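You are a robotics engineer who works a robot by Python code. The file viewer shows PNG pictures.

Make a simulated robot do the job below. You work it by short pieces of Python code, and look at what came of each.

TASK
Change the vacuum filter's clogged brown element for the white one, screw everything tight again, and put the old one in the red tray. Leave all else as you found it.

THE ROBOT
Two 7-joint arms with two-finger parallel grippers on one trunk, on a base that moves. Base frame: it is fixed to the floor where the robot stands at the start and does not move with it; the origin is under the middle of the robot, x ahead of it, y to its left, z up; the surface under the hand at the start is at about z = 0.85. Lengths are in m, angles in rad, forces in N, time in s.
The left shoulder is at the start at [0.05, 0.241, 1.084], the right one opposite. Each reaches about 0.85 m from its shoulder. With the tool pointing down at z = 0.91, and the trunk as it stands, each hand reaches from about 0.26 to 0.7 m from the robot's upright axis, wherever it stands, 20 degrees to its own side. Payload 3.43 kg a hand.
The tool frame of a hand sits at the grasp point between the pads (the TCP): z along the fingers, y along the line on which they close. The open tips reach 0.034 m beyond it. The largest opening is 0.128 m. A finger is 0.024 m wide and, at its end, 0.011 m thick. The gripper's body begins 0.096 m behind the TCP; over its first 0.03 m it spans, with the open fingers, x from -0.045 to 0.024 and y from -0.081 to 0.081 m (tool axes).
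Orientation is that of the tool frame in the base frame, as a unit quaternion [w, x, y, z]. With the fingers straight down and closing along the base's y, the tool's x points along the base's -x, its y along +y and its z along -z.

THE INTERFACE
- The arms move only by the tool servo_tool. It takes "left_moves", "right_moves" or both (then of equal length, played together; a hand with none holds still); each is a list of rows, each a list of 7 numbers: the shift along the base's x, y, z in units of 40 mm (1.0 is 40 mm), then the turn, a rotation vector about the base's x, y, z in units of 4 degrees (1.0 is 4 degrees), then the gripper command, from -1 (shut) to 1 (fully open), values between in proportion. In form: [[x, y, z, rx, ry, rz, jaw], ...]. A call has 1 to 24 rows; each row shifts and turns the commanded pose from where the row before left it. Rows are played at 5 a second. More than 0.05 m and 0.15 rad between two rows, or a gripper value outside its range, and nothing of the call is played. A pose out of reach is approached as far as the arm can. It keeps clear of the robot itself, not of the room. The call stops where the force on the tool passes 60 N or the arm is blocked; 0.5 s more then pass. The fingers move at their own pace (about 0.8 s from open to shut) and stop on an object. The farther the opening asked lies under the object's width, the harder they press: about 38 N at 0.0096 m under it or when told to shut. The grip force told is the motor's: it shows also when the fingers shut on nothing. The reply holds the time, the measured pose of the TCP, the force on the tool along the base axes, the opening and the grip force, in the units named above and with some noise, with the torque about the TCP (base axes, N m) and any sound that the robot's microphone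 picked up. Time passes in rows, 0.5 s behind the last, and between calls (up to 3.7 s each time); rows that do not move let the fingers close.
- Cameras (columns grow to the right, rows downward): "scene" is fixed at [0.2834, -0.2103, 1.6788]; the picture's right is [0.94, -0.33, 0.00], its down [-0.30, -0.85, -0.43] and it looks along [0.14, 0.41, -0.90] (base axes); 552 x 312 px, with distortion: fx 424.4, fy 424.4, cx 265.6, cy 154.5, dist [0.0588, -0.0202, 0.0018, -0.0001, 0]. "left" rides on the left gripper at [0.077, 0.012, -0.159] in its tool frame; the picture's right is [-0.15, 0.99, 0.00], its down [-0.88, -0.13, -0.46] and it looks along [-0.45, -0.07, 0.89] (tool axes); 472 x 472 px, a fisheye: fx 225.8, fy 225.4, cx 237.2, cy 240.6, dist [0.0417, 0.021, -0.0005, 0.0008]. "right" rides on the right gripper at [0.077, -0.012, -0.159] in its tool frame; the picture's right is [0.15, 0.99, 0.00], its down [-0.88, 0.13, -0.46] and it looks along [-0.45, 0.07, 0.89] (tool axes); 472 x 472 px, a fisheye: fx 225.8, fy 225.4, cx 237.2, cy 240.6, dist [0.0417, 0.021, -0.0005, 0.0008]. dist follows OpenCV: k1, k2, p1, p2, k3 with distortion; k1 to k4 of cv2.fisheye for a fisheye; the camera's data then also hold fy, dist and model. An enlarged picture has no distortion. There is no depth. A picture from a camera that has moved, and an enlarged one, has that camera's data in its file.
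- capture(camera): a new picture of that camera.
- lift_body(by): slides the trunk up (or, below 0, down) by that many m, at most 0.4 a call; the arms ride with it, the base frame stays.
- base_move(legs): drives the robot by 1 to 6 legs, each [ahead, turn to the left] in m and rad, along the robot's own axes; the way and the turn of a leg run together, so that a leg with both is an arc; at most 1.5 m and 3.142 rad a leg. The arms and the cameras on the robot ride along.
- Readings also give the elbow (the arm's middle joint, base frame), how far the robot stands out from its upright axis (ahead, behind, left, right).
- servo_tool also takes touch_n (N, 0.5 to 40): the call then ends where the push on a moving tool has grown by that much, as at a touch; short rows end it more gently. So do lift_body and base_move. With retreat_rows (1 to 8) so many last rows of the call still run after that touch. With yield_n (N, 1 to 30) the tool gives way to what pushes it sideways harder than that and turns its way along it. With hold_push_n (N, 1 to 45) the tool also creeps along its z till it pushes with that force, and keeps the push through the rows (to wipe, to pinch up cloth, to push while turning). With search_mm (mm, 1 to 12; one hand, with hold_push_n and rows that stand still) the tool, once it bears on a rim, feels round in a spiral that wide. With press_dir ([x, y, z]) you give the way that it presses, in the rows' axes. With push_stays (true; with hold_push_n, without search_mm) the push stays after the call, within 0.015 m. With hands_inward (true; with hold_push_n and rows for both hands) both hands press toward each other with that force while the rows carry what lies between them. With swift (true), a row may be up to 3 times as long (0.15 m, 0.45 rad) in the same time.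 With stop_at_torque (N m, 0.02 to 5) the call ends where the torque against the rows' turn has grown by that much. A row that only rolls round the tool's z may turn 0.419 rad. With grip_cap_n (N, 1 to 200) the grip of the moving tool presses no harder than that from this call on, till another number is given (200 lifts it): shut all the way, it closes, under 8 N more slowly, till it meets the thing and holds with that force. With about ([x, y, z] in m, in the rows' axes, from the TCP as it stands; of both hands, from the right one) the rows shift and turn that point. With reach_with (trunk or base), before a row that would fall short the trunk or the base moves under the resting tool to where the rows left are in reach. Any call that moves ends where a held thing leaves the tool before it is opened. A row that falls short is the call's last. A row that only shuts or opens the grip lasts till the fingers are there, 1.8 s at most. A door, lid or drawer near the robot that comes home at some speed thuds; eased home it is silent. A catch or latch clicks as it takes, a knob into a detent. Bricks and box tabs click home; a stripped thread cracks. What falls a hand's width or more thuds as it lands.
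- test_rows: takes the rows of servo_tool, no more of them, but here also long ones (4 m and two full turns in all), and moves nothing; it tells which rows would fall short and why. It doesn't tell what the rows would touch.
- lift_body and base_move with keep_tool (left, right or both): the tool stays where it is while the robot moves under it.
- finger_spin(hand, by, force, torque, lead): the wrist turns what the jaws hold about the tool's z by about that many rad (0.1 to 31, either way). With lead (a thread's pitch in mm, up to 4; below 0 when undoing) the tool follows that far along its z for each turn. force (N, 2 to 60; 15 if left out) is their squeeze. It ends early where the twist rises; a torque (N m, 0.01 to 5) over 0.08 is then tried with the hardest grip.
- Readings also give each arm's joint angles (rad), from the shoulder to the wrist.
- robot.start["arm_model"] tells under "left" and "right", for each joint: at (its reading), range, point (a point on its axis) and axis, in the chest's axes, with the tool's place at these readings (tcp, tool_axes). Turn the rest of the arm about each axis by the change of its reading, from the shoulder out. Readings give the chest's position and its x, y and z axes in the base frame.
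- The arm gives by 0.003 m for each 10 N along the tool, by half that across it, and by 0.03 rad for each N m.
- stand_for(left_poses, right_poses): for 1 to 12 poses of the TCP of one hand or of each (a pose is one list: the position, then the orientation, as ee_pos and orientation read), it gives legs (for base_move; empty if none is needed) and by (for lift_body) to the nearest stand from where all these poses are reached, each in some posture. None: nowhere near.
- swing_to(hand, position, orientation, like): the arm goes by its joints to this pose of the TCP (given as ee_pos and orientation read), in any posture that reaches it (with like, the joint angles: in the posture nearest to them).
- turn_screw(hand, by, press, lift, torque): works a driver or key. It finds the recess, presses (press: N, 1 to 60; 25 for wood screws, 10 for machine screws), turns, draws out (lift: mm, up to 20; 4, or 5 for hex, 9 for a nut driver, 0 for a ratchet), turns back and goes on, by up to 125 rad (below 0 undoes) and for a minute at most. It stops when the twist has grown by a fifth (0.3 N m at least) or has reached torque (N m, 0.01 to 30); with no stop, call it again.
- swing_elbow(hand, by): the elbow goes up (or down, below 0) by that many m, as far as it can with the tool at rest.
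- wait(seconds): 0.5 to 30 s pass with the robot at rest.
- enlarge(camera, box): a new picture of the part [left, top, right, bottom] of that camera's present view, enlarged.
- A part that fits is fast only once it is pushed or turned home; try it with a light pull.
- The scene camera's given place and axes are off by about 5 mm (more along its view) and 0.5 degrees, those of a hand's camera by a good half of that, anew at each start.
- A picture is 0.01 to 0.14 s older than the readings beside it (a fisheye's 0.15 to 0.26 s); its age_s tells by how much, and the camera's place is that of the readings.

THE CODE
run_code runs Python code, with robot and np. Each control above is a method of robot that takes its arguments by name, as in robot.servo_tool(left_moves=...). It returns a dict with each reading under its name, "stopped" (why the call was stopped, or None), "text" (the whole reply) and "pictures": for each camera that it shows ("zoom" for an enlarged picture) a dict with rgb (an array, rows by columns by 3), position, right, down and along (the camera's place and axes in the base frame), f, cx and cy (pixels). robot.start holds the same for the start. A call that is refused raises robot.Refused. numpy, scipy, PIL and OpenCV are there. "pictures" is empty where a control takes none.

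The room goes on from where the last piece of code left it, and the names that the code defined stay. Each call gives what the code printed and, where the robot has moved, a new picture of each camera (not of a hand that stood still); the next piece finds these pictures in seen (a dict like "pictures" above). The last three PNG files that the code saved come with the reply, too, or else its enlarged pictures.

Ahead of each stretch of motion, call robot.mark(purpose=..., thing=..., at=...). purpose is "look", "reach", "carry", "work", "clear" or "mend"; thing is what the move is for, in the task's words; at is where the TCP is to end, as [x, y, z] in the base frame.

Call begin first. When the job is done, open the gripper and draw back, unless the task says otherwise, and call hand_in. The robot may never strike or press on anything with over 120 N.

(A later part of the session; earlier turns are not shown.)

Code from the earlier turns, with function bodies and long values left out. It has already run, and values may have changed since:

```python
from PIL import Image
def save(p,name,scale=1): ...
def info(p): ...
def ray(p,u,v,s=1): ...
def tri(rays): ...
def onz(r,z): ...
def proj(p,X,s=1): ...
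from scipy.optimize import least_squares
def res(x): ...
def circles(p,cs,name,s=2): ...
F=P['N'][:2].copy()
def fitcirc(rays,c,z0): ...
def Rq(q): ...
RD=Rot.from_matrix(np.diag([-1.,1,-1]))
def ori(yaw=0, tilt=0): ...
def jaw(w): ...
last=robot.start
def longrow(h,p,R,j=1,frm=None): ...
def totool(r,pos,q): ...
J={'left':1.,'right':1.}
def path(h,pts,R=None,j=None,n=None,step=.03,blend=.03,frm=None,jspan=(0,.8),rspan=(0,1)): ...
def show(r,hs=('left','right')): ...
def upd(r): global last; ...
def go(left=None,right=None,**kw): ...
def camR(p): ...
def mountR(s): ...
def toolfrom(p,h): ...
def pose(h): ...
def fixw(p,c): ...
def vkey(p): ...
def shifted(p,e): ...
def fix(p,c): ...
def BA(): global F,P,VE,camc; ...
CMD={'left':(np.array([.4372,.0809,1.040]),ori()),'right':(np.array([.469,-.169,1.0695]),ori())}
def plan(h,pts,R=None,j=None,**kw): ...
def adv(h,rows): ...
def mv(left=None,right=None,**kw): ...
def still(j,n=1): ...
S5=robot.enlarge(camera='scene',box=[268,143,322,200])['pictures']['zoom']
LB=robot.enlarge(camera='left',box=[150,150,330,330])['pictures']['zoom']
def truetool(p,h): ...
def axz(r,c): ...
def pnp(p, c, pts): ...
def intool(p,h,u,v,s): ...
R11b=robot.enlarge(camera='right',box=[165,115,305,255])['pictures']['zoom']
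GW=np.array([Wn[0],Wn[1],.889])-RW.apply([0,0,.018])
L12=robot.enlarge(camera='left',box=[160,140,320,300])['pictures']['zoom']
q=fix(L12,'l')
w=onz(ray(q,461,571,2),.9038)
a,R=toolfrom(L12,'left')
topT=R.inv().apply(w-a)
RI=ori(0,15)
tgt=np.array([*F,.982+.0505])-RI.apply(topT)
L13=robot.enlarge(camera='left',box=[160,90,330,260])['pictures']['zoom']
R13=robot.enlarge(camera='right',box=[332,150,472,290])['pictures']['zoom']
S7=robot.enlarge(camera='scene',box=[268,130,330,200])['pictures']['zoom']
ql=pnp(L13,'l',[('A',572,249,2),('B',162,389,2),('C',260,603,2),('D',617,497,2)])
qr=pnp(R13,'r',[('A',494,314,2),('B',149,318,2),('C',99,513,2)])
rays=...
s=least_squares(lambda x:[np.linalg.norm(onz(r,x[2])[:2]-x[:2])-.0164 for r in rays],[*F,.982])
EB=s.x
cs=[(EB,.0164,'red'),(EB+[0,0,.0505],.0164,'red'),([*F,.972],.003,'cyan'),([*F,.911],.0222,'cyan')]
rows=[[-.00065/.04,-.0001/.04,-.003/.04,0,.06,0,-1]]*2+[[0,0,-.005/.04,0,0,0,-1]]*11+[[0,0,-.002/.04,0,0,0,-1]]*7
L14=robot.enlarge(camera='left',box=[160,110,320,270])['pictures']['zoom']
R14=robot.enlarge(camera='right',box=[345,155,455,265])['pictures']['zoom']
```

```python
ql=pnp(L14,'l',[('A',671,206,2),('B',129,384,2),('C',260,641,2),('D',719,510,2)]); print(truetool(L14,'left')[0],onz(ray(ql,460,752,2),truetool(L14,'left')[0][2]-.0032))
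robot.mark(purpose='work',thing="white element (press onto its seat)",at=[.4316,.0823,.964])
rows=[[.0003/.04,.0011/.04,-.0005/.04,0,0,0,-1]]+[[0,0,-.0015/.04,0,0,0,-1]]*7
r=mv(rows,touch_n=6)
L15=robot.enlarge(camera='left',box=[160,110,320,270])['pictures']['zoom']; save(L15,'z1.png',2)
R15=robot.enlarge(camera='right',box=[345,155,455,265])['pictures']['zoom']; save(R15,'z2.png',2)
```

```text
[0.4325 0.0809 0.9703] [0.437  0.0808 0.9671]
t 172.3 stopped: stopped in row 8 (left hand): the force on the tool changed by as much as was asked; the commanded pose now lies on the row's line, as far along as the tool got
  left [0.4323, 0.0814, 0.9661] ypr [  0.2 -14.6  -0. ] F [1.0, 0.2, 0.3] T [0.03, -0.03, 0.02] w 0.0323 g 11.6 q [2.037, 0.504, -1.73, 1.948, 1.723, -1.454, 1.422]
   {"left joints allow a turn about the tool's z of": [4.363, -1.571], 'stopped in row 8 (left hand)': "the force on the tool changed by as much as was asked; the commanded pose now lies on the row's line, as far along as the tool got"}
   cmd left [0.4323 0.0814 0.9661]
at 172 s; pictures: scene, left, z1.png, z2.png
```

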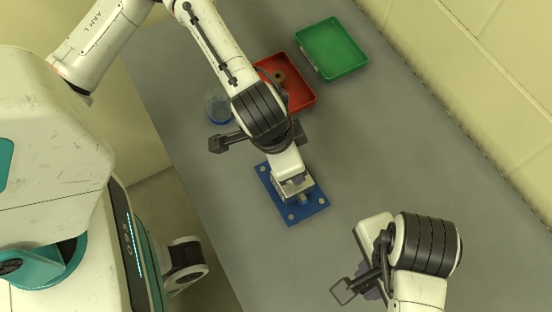

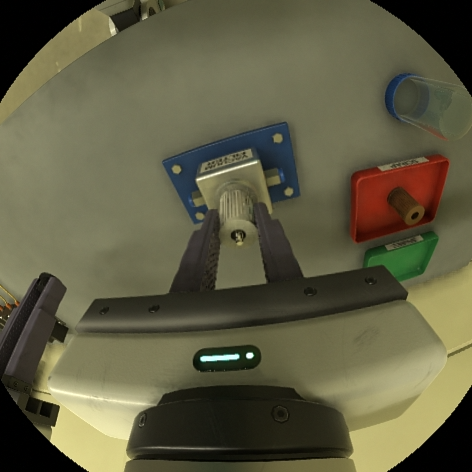

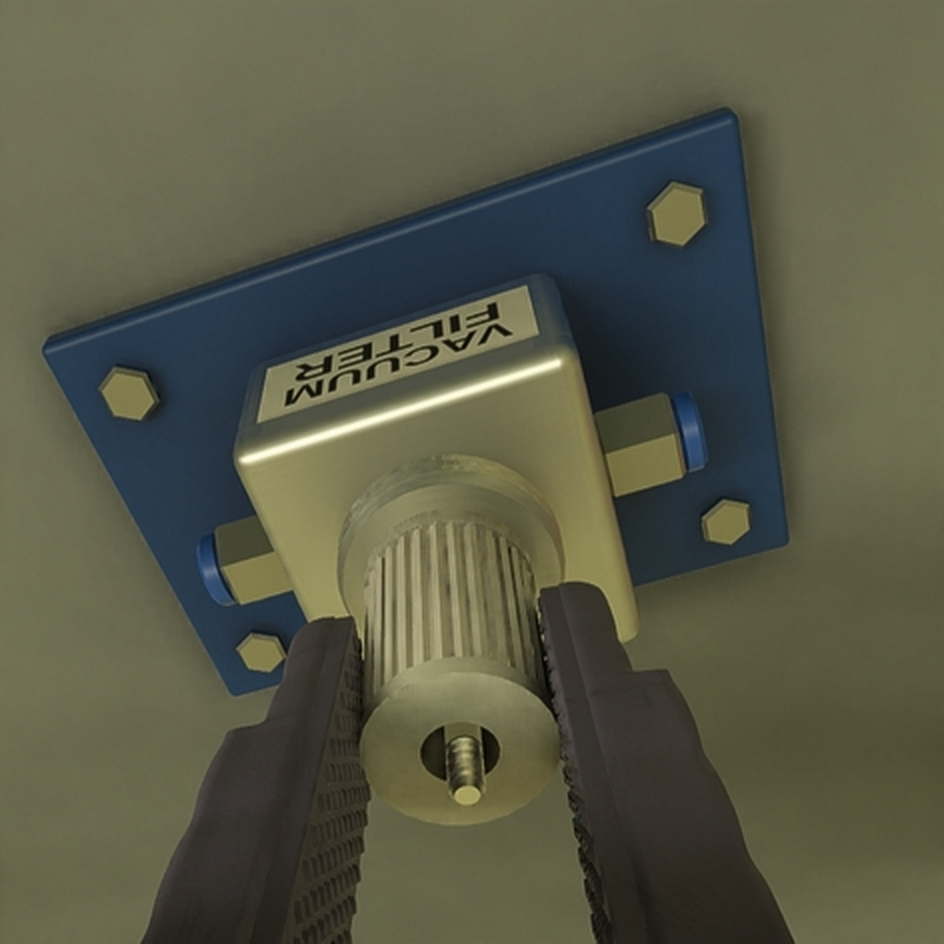

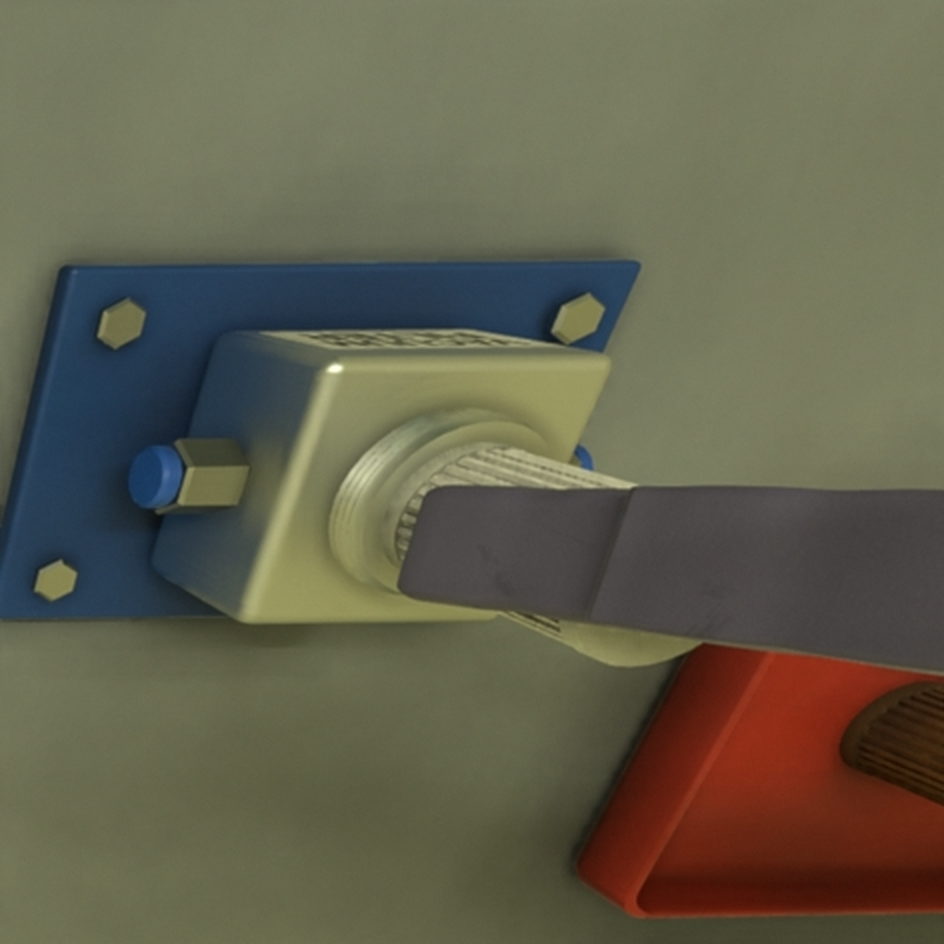

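```python
ql=pnp(L15,'l',[('A',679,214,2),('B',127,393,2),('C',260,652,2),('D',727,523,2)]); a=truetool(L15,'left')[0]; print(a,onz(ray(ql,460,752,2),a[2]-.0032))
assert a[2]<.9665
CMD['left']=(np.array([.4328,.0815,.9652]),ori(0,14.6))
robot.mark(purpose='clear',thing="white element",at=[.35,.305,1.0])
r=mv(still(jaw(.056),1))
r=mv(plan('left',[[.4328,.0815,1.04],[.35,.305,1.0]],ori(20),jaw(.08),n=14,blend=.025,rspan=(.1,1)))
S8=robot.enlarge(camera='scene',box=[268,143,322,200])['pictures']['zoom']; save(S8,'z3.png',2)
robot.mark(purpose='carry',thing="filter element's nut onto the stud",at=[.4375,.0816,1.004])
r=mv(None,plan('right',[[.442,.05,1.035],[.4375,.0816,1.03],[.4375,.0816,1.0155]],ori(20),-1,n=14,blend=.02))
R16=robot.enlarge(camera='right',box=[165,125,305,265])['pictures']['zoom']; save(R16,'z1.png',2)
L16=robot.enlarge(camera='left',box=[25,160,165,300])['pictures']['zoom']; save(L16,'z2.png',2)
```

```text
[0.4325 0.0815 0.9645] [0.4371 0.0814 0.9613]
t 172.9 stopped: None
  left [0.4338, 0.082, 0.9639] ypr [  0.2 -14.6   0.1] F [-0.1, 0.9, 0.4] T [0.03, -0.03, 0.01] w 0.0561 g 0.0 q [2.037, 0.503, -1.73, 1.943, 1.723, -1.454, 1.421]
   {'left_mean force': [-0.22, -0.12, 0.21], 'right_mean force': [-0.07, 0.02, -0.12], "left joints allow a turn about the tool's z of": [4.363, -1.571]}
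   cmd left [0.4328 0.0815 0.9652]
t 176.1 stopped: None
  left [0.3496, 0.3066, 0.9984] ypr [19.9  0.1  0. ] F [-0.4, -0.4, 0.2] T [-0.02, 0.03, -0.02] w 0.0801 g 0.0 q [2.149, 1.204, -1.703, 2.086, 1.96, -1.822, 1.265]
   {"left joints allow a turn about the tool's z of": [4.189, -1.745]}
   cmd left [0.35  0.305 1.   ]
t 179.4 stopped: None
  right [0.4386, 0.0824, 1.016] ypr [19.6  0.9  0.4] F [-0.3, -0.3, -0.3] T [-0.01, 0.02, 0.04] w 0.0225 g 17.2 q [1.918, -0.093, -1.484, 1.141, -1.258, 1.763, -2.204]
   {"right joints allow a turn about the tool's z of": [5.411, -0.698]}
   cmd right [0.4375 0.0816 1.0155]
at 179 s; pictures: scene, right, left, z3.png, z1.png, z2.png
```

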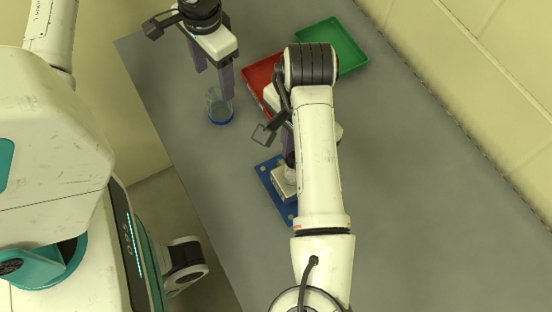

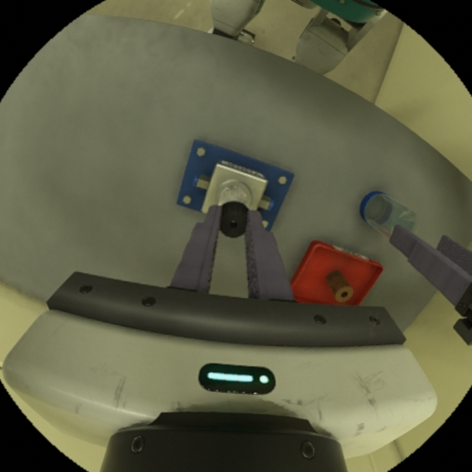

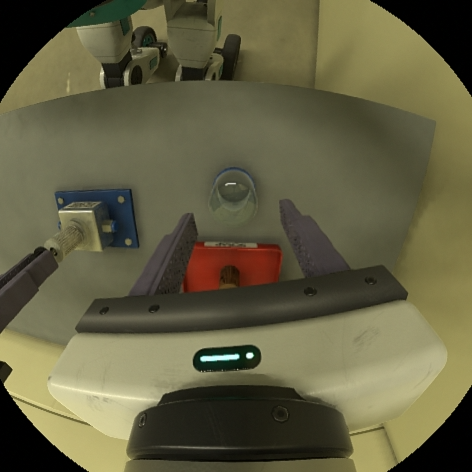

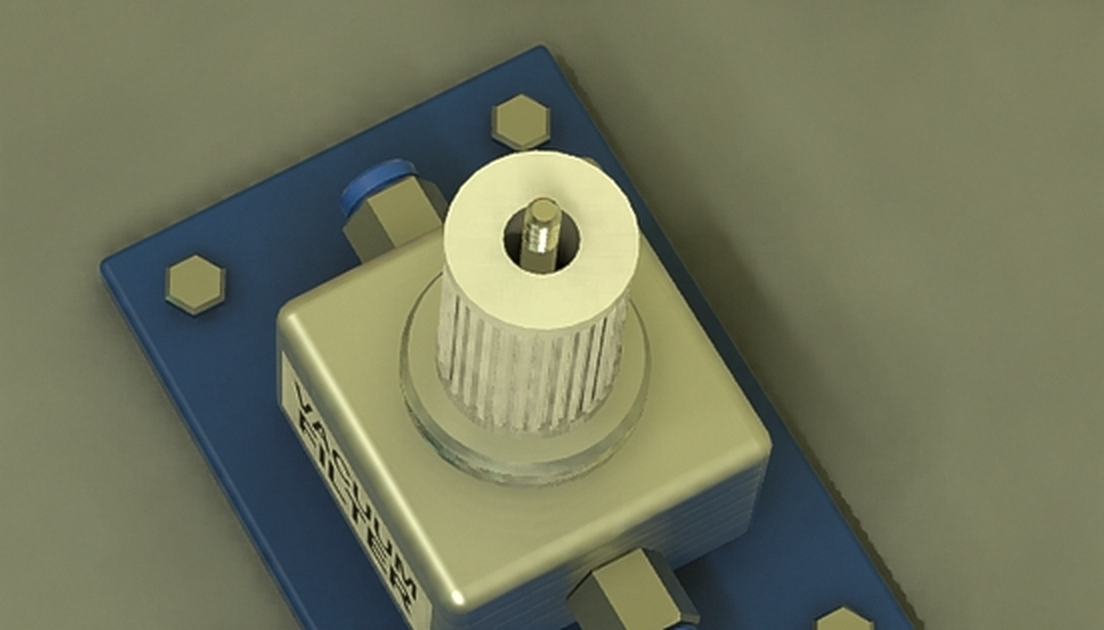

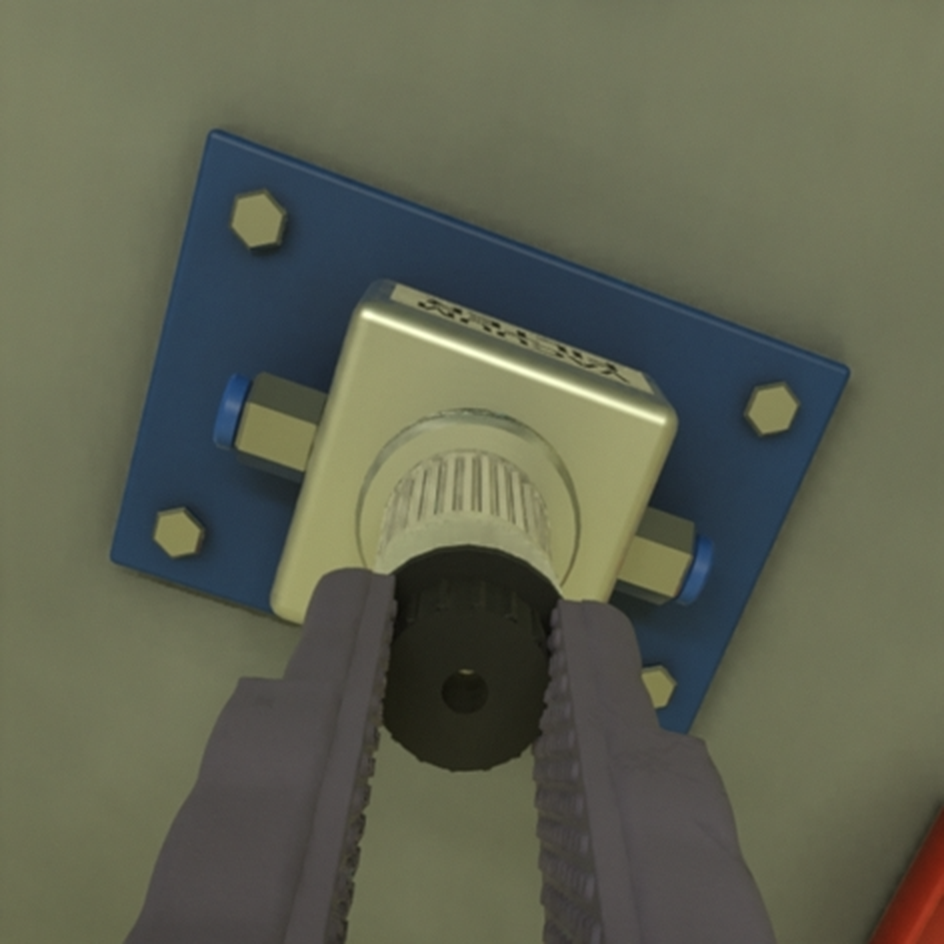

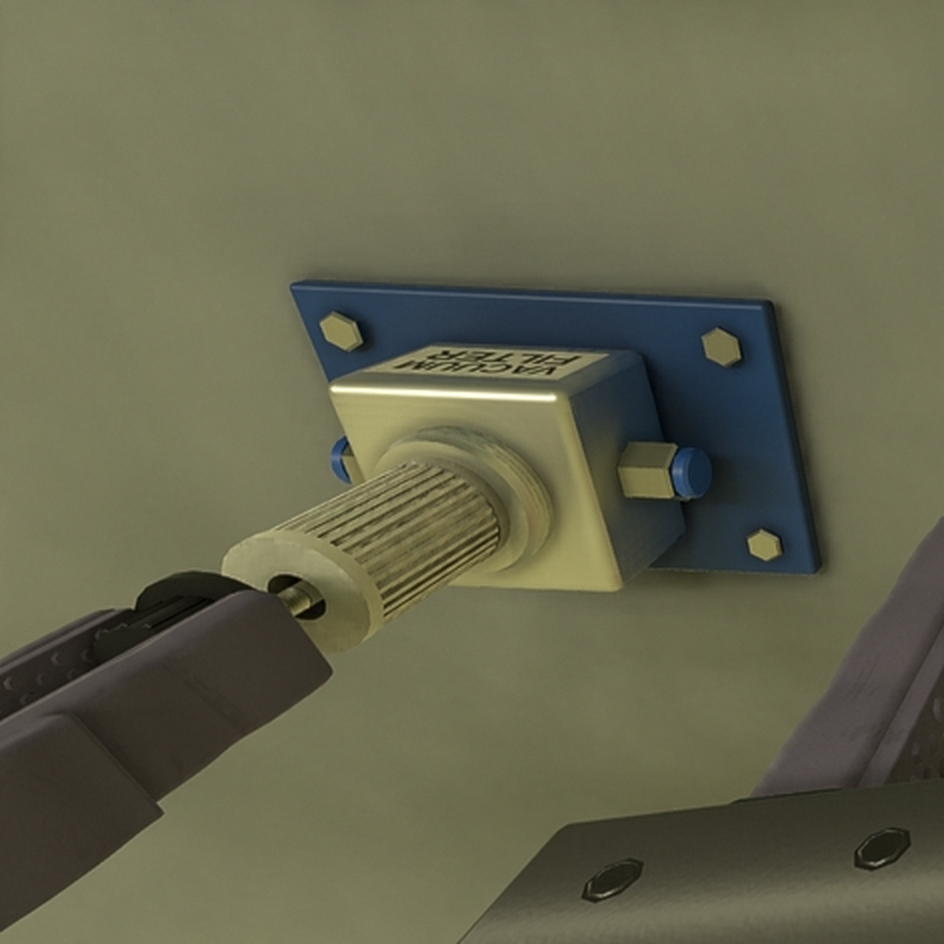

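```python
qr=pnp(R16,'r',[('A',773,409,2),('B',257,220,2),('C',177,533,2)]); a,R=truetool(R16,'right')
print(a,np.degrees((R*ori(20).inv()).as_rotvec()),'nut bottom',a+R.apply([0,0,.0372]),F)
print('reading',np.degrees((Rq(last['right_orientation'])*ori(20).inv()).as_rotvec()))
print('nut in hand',axz(intool(R16,'right',464.5,691,2),[0,0]))
pnp(R11b,'r',[('A',761,627,2),('B',397,217,2),('C',168,464,2)]); a2,R2_=truetool(R11b,'right')
print('when it came off',a2,np.degrees((R2_*ori(47).inv()).as_rotvec()),a2+R2_.apply([0,0,.0372]))
```

```text
[0.437  0.0823 1.0158] [-0.2037  0.9257 -0.4458] nut bottom [0.4364 0.0822 0.9786] [0.4372 0.0818]
reading [ 0.0665  0.943  -0.4157]
nut in hand [-0.     -0.0001  0.0228]
when it came off [0.4372 0.0825 1.0085] [-0.7159  0.4747 -0.2892] [0.4369 0.0821 0.9713]
at 179 s; pictures: none, as the robot has not moved
```

```python
rows=[[.0002/.04,-.0002/.04,-.002/.04,0,-.375/4,0,-1]]*2+[[0,0,-.0015/.04,0,0,0,-1]]*9
r=mv(None,rows,touch_n=3)
R17=robot.enlarge(camera='right',box=[165,125,305,265])['pictures']['zoom']; save(R17,'z1.png',2)
L17=robot.enlarge(camera='left',box=[25,195,105,275])['pictures']['zoom']; save(L17,'z2.png',2)
```

```text
t 181.7 stopped: stopped in row 9 (right hand): the force on the tool changed by as much as was asked; the commanded pose now lies on the row's line, as far along as the tool got
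  right [0.4372, 0.0837, 1.0036] ypr [19.9  0.3 -0.3] F [0.7, 0.4, 0.2] T [-0.01, 0.01, 0.0] w 0.0225 g 17.6 q [1.901, -0.086, -1.499, 1.176, -1.278, 1.74, -2.192]
   {"right joints allow a turn about the tool's z of": [5.411, -0.698], 'stopped in row 9 (right hand)': "the force on the tool changed by as much as was asked; the commanded pose now lies on the row's line, as far along as the tool got"}
   cmd right [0.4372 0.0837 1.0036]
at 182 s; pictures: scene, right, z1.png, z2.png
```

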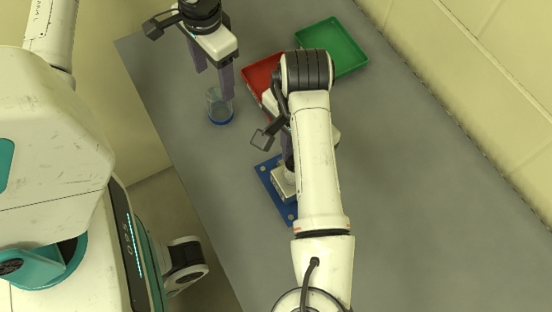

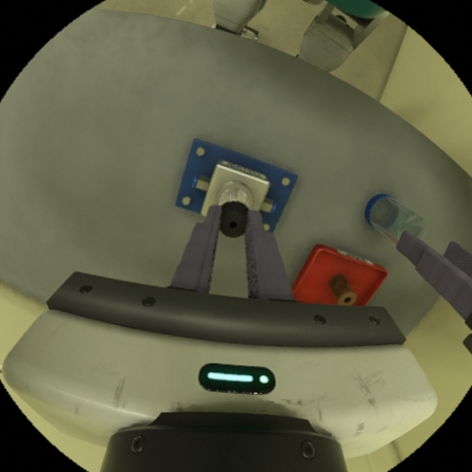

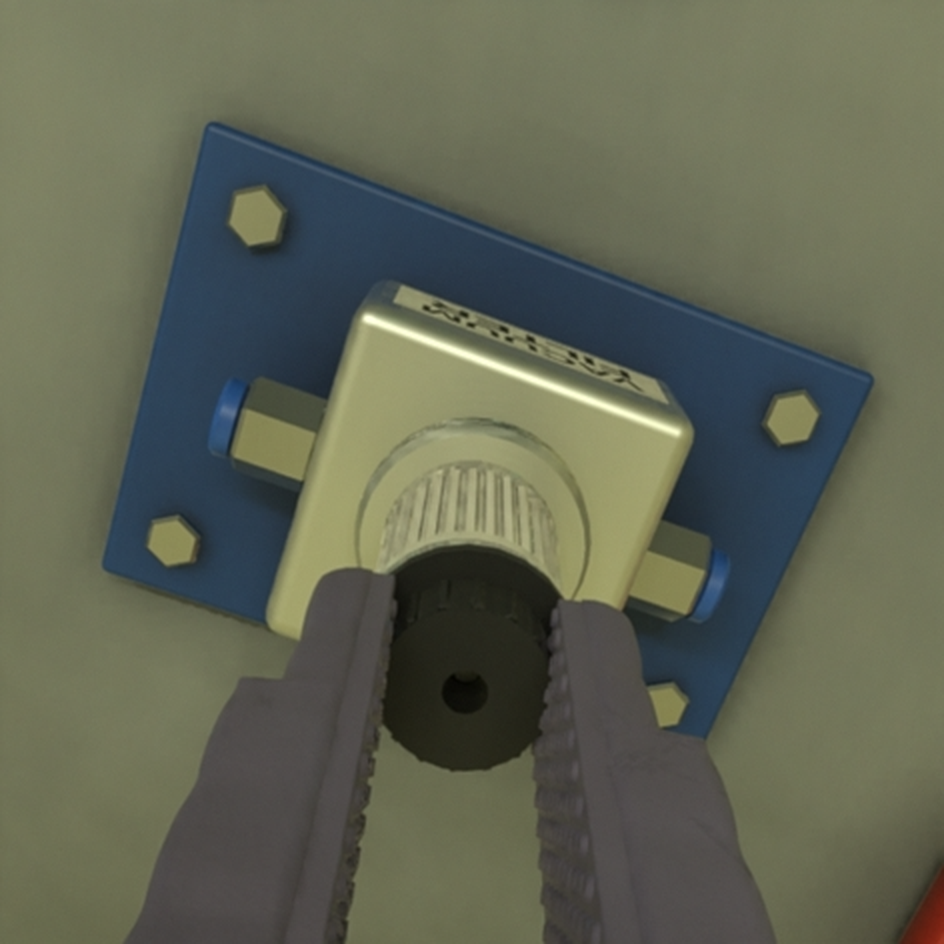

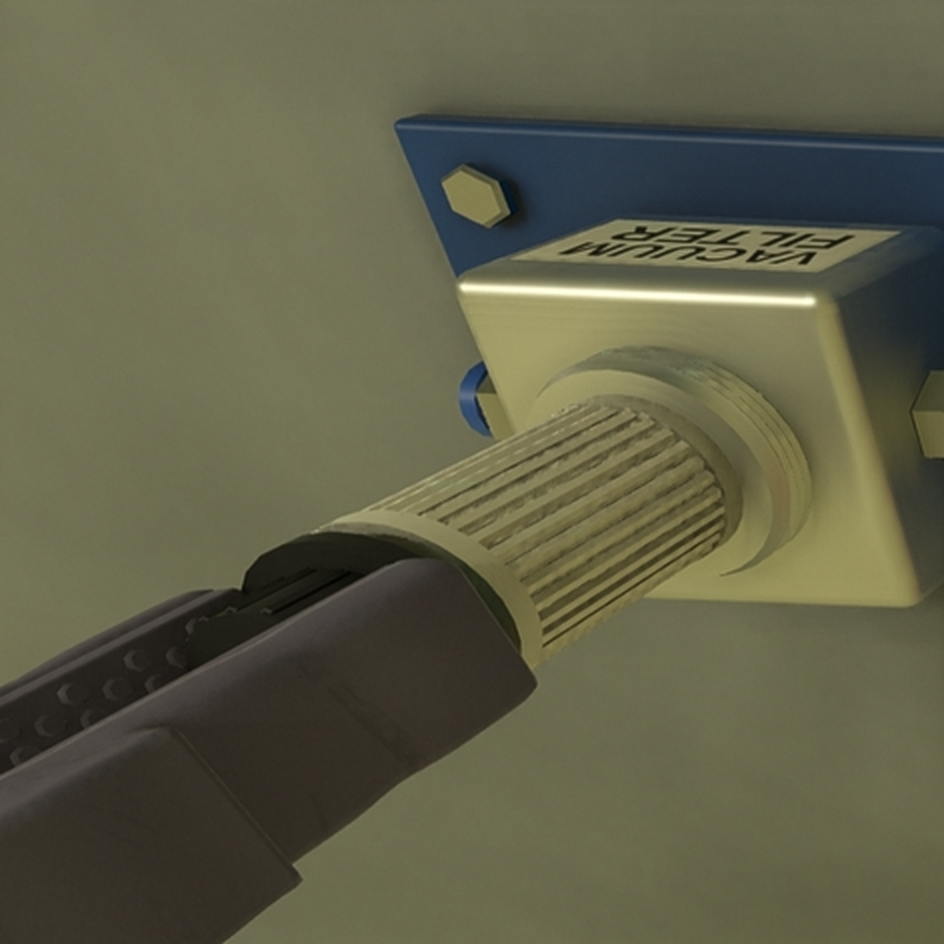

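```python
pnp(R17,'r',[('A',793,418,2),('B',256,216,2),('C',172,540,2)]); print(truetool(R17,'right')[0])
robot.mark(purpose='work',thing="filter element's nut (screw tight)",at=[.4373,.0818,1.0])
rows=[[0,0,0,0,0,-2.5,-1]]+[[0,0,0,0,0,-5,-1]]*12+[[0,0,0,0,0,-2.5,-1]]
print(robot.test_rows(right_moves=rows)['text'])
r=mv(None,rows,hold_push_n=3,stop_at_torque=.15); print(r['text'][-400:])
R18=robot.enlarge(camera='right',box=[165,115,305,255])['pictures']['zoom']; save(R18,'z1.png',2)
L18=robot.enlarge(camera='left',box=[25,195,105,275])['pictures']['zoom']; save(L18,'z2.png',2)
```

```text
[0.4368 0.0823 1.0035]
every row is in reach
t 184.9 stopped: None
  right [0.4371, 0.0826, 1.0024] ypr [119.5  -0.1   0.1] F [-1.1, -3.5, 1.6] T [-0.04, -0.05, 0.02] w 0.0225 g 16.7 q [2.192, -0.119, -1.922, 1.189, -0.838, 1.464, 2.208]
   {"right joints allow a turn about the tool's z of": [0.873, -5.236]}
   cmd right [0.4371 0.0826 1.0024]
0.119, -1.922, 1.189, -0.838, 1.464, 2.208]
right_elbow: [0.3036, -0.1862, 1.2575]
right joints allow a turn about the tool's z of: [0.873, -5.236]
trunk travel left (down, up): [-0.256, 0.146]
robot x, y, heading: [0.0013, 0.0015, -0.004]
stands out: [0.508, 0.28, 0.587, 0.298]
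chest position: [-0.0012, -0.0006, 1.0841]
chest axes: [[1.0, 0.0, 0.0003], [0.0, 1.0, 0.0003], [-0.0003, -0.0003, 1.0]]
at 185 s; pictures: scene, right, z1.png, z2.png
```

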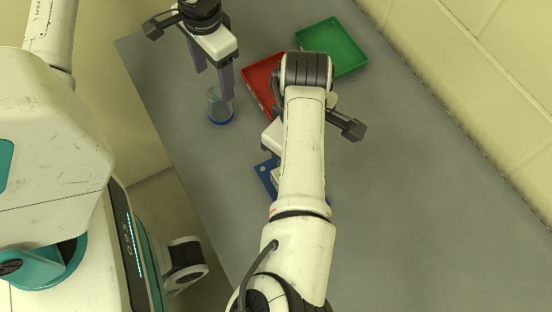

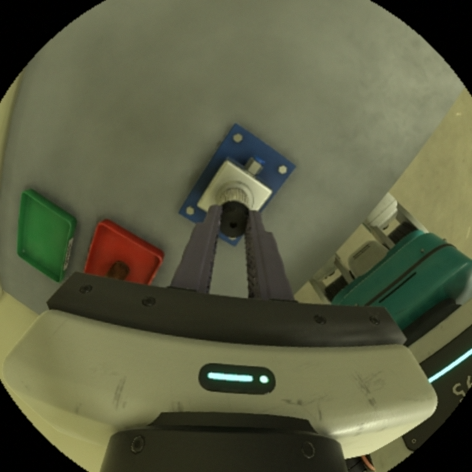

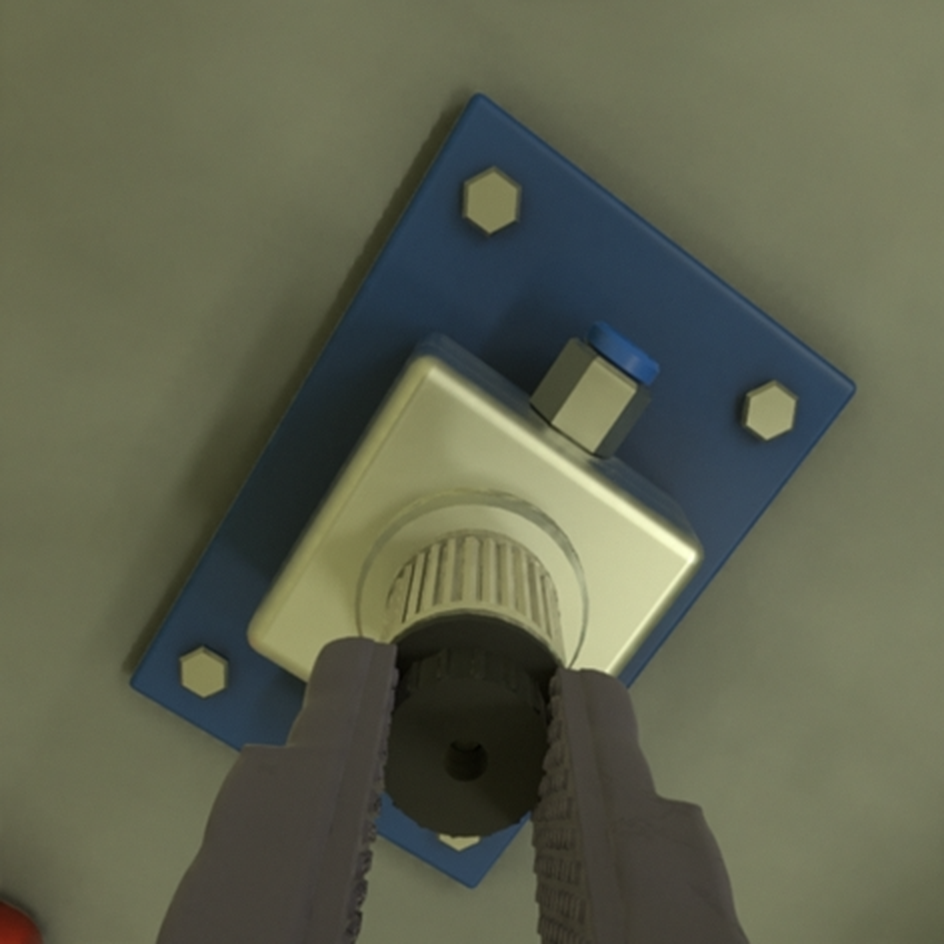

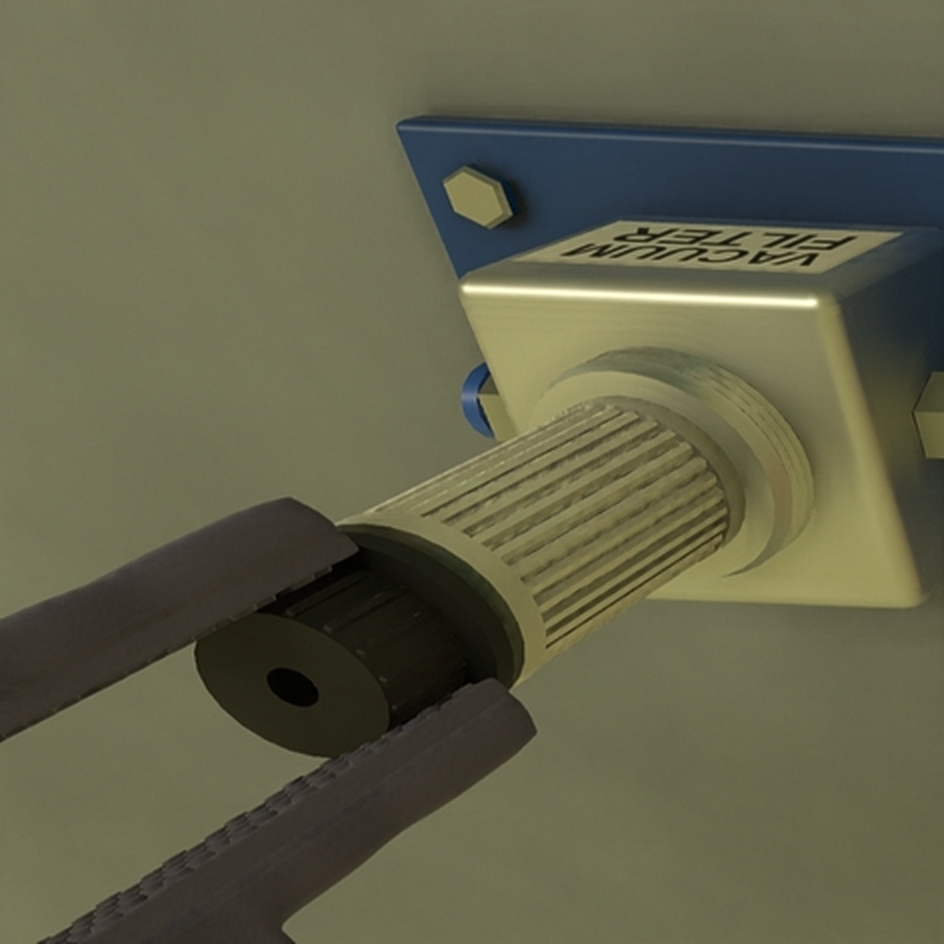

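```python
pnp(R18,'r',[('C',492,200,2),('B',771,410,2),('D',203,673,2)]); print(truetool(R18,'right')[0])
q=pnp(L18,'l',[('B',474,196,2)]); print('nut top',axz(ray(q,293,687,2),F))
jo=jaw(.034)
rows=still(jo,1)+[[0,-.0006/.04,.002/.04,0,0,1,jo]]+[[0,0,0,0,0,5.6,jo]]*10+[[0,0,0,0,0,3,jo]]
r=mv(None,rows,grip_cap_n=200)
r=upd(robot.finger_spin(hand='right',by=28,force=20,torque=0.4,lead=1.0)); print(r['text'])
R19=robot.enlarge(camera='right',box=[165,115,305,255])['pictures']['zoom']; save(R19,'z1.png',2)
L19=robot.enlarge(camera='left',box=[25,195,105,275])['pictures']['zoom']; save(L19,'z2.png',2)
```

```text
[0.4362 0.0811 1.0022]
nut top [0.4378 0.0822 0.9789]
t 188.2 stopped: None
  right [0.4373, 0.0821, 1.0038] ypr [ 0.1  0.1 -0.1] F [0.6, -0.1, 0.0] T [0.0, -0.03, 0.02] w 0.0346 g 0.0 q [1.88, -0.082, -1.468, 1.187, -1.309, 1.756, -1.834]
   {"right joints allow a turn about the tool's z of": [5.061, -1.047]}
   cmd right [0.4371 0.082  1.0044]
clock: 246.2
left_ee_pos: [0.3502, 0.3056, 0.999]
left_orientation: [-0.001, -0.173, 0.985, 0.0]
left_contact_force: [0.3, 0.4, -0.2]
left_mean force: [0.04, -0.15, 0.28]
left_wrist_torque: [-0.01, 0.01, 0.02]
left_grip_width: 0.0801
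left_gripper_force: 0.1
left_joint angles: [2.149, 1.203, -1.703, 2.084, 1.96, -1.822, 1.265]
left_elbow: [0.1612, 0.5225, 1.1497]
right_ee_pos: [0.4367, 0.0829, 1.0003]
right_orientation: [0.002, 0.722, 0.692, -0.001]
right_contact_force: [0.1, -1.2, -0.5]
right_mean force: [-0.27, 0.11, -0.4]
right_wrist_torque: [-0.03, 0.01, 0.01]
right_grip_width: 0.0374
right_gripper_force: 0.1
right_joint angles: [1.848, -0.086, -1.433, 1.192, -1.353, 1.778, -0.211]
right_elbow: [0.3471, -0.1959, 1.1682]
trunk travel left (down, up): [-0.256, 0.145]
robot x, y, heading: [0.0013, 0.0015, -0.004]
stands out: [0.503, 0.28, 0.587, 0.296]
chest position: [-0.001, -0.0003, 1.0844]
chest axes: [[1.0, 0.0, 0.0], [0.0, 1.0, 0.0], [0.0, 0.0, 1.0]]
fingers rolled: 20.909
strokes: 10
stopped: the twist at the wrist rose to the torque asked for
at 246 s; pictures: scene, right, z1.png, z2.png
```

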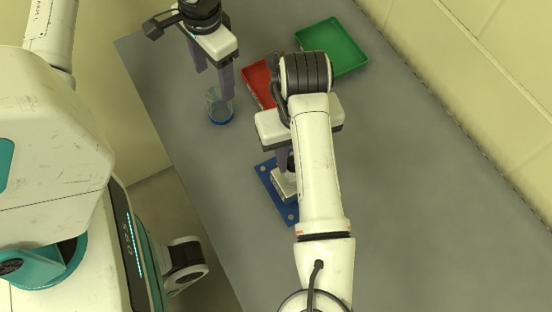

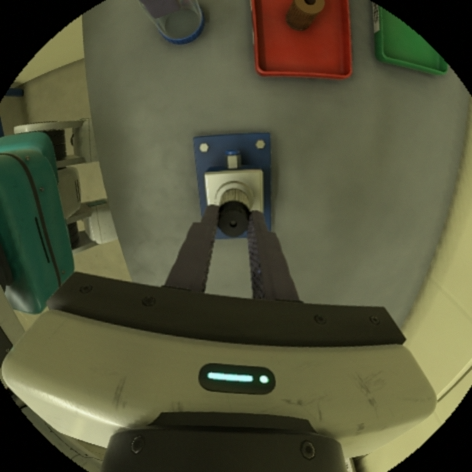

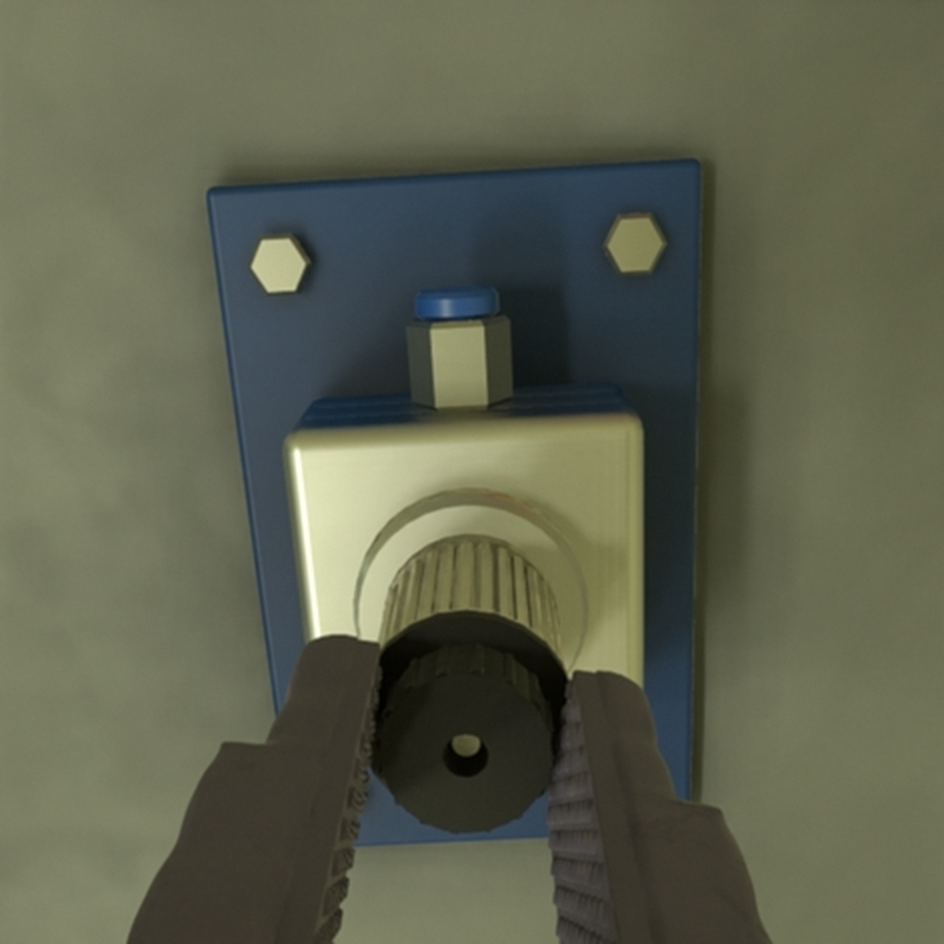

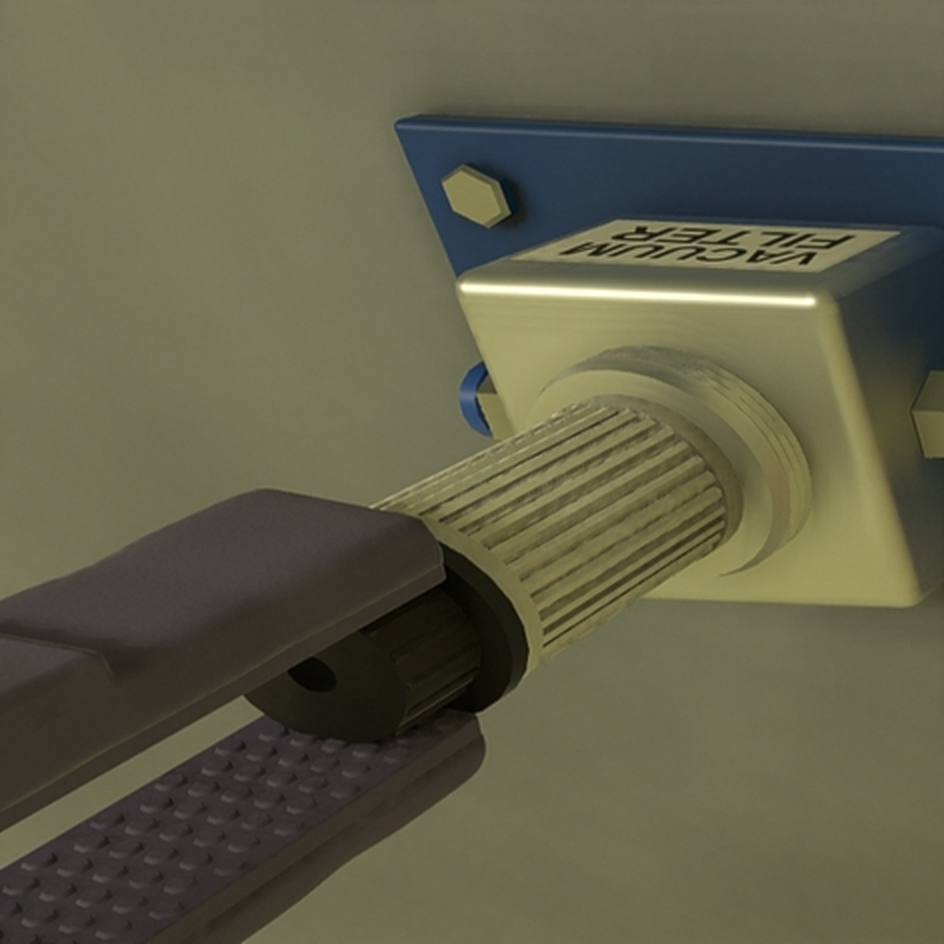

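```python
q=pnp(L19,'l',[('B',472,196,2)]); print('nut top',axz(ray(q,311,672,2),F))
yaw=np.degrees((Rq(last['right_orientation'])*RD.inv()).as_euler('ZYX'))[0]
CMD['right']=(np.array([.4371,.082,1.0003]),ori(yaw)); J['right']=jaw(.0375)
robot.mark(purpose='clear',thing="filter element's nut",at=[.47,-.17,1.03])
r=mv(None,plan('right',[[.4371,.082,1.04],[.47,-.17,1.03]],ori(0),jaw(.08),n=19,blend=.02,rspan=(0,1)))
S9=robot.enlarge(camera='scene',box=[268,143,322,200])['pictures']['zoom']
Image.fromarray(np.hstack([S5['rgb'][30:270,170:370],S9['rgb'][30:270,170:370]])).resize((1200,720),Image.LANCZOS).save('z1.png')
robot.mark(purpose='reach',thing="vacuum filter's bowl",at=[.35,.30,.9065])
r=mv(plan('left',[[.3498,.3002,.975],[.3498,.3002,.9068]],None,jaw(.072),n=7,jspan=(.4,1)))
LB2=robot.enlarge(camera='left',box=[150,150,330,330])['pictures']['zoom']; save(LB2,'z2.png',2); save(LB,'z3.png',2)
```

```text
nut top [0.4375 0.082  0.9754]
t 250.5 stopped: None
  right [0.4701, -0.1693, 1.0313] ypr [ 0.2 -0.2 -0. ] F [-0.1, 0.7, 0.1] T [-0.04, -0.01, 0.02] w 0.0793 g 0.1 q [1.977, 0.607, -1.567, 1.557, -1.237, 1.806, -2.155]
   {"right joints allow a turn about the tool's z of": [5.585, -0.873]}
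   cmd right [ 0.47 -0.17  1.03]
t 252.5 stopped: None
  left [0.349, 0.3017, 0.9056] ypr [19.9  0.2  0.2] F [0.2, -0.3, 0.1] T [-0.01, 0.0, -0.03] w 0.0714 g 0.0 q [1.95, 1.258, -1.789, 2.201, 1.752, -1.625, 1.281]
   {"left joints allow a turn about the tool's z of": [4.189, -1.745]}
   cmd left [0.3498 0.3002 0.9068]
at 253 s; pictures: scene, right, left, z1.png, z2.png, z3.png
```

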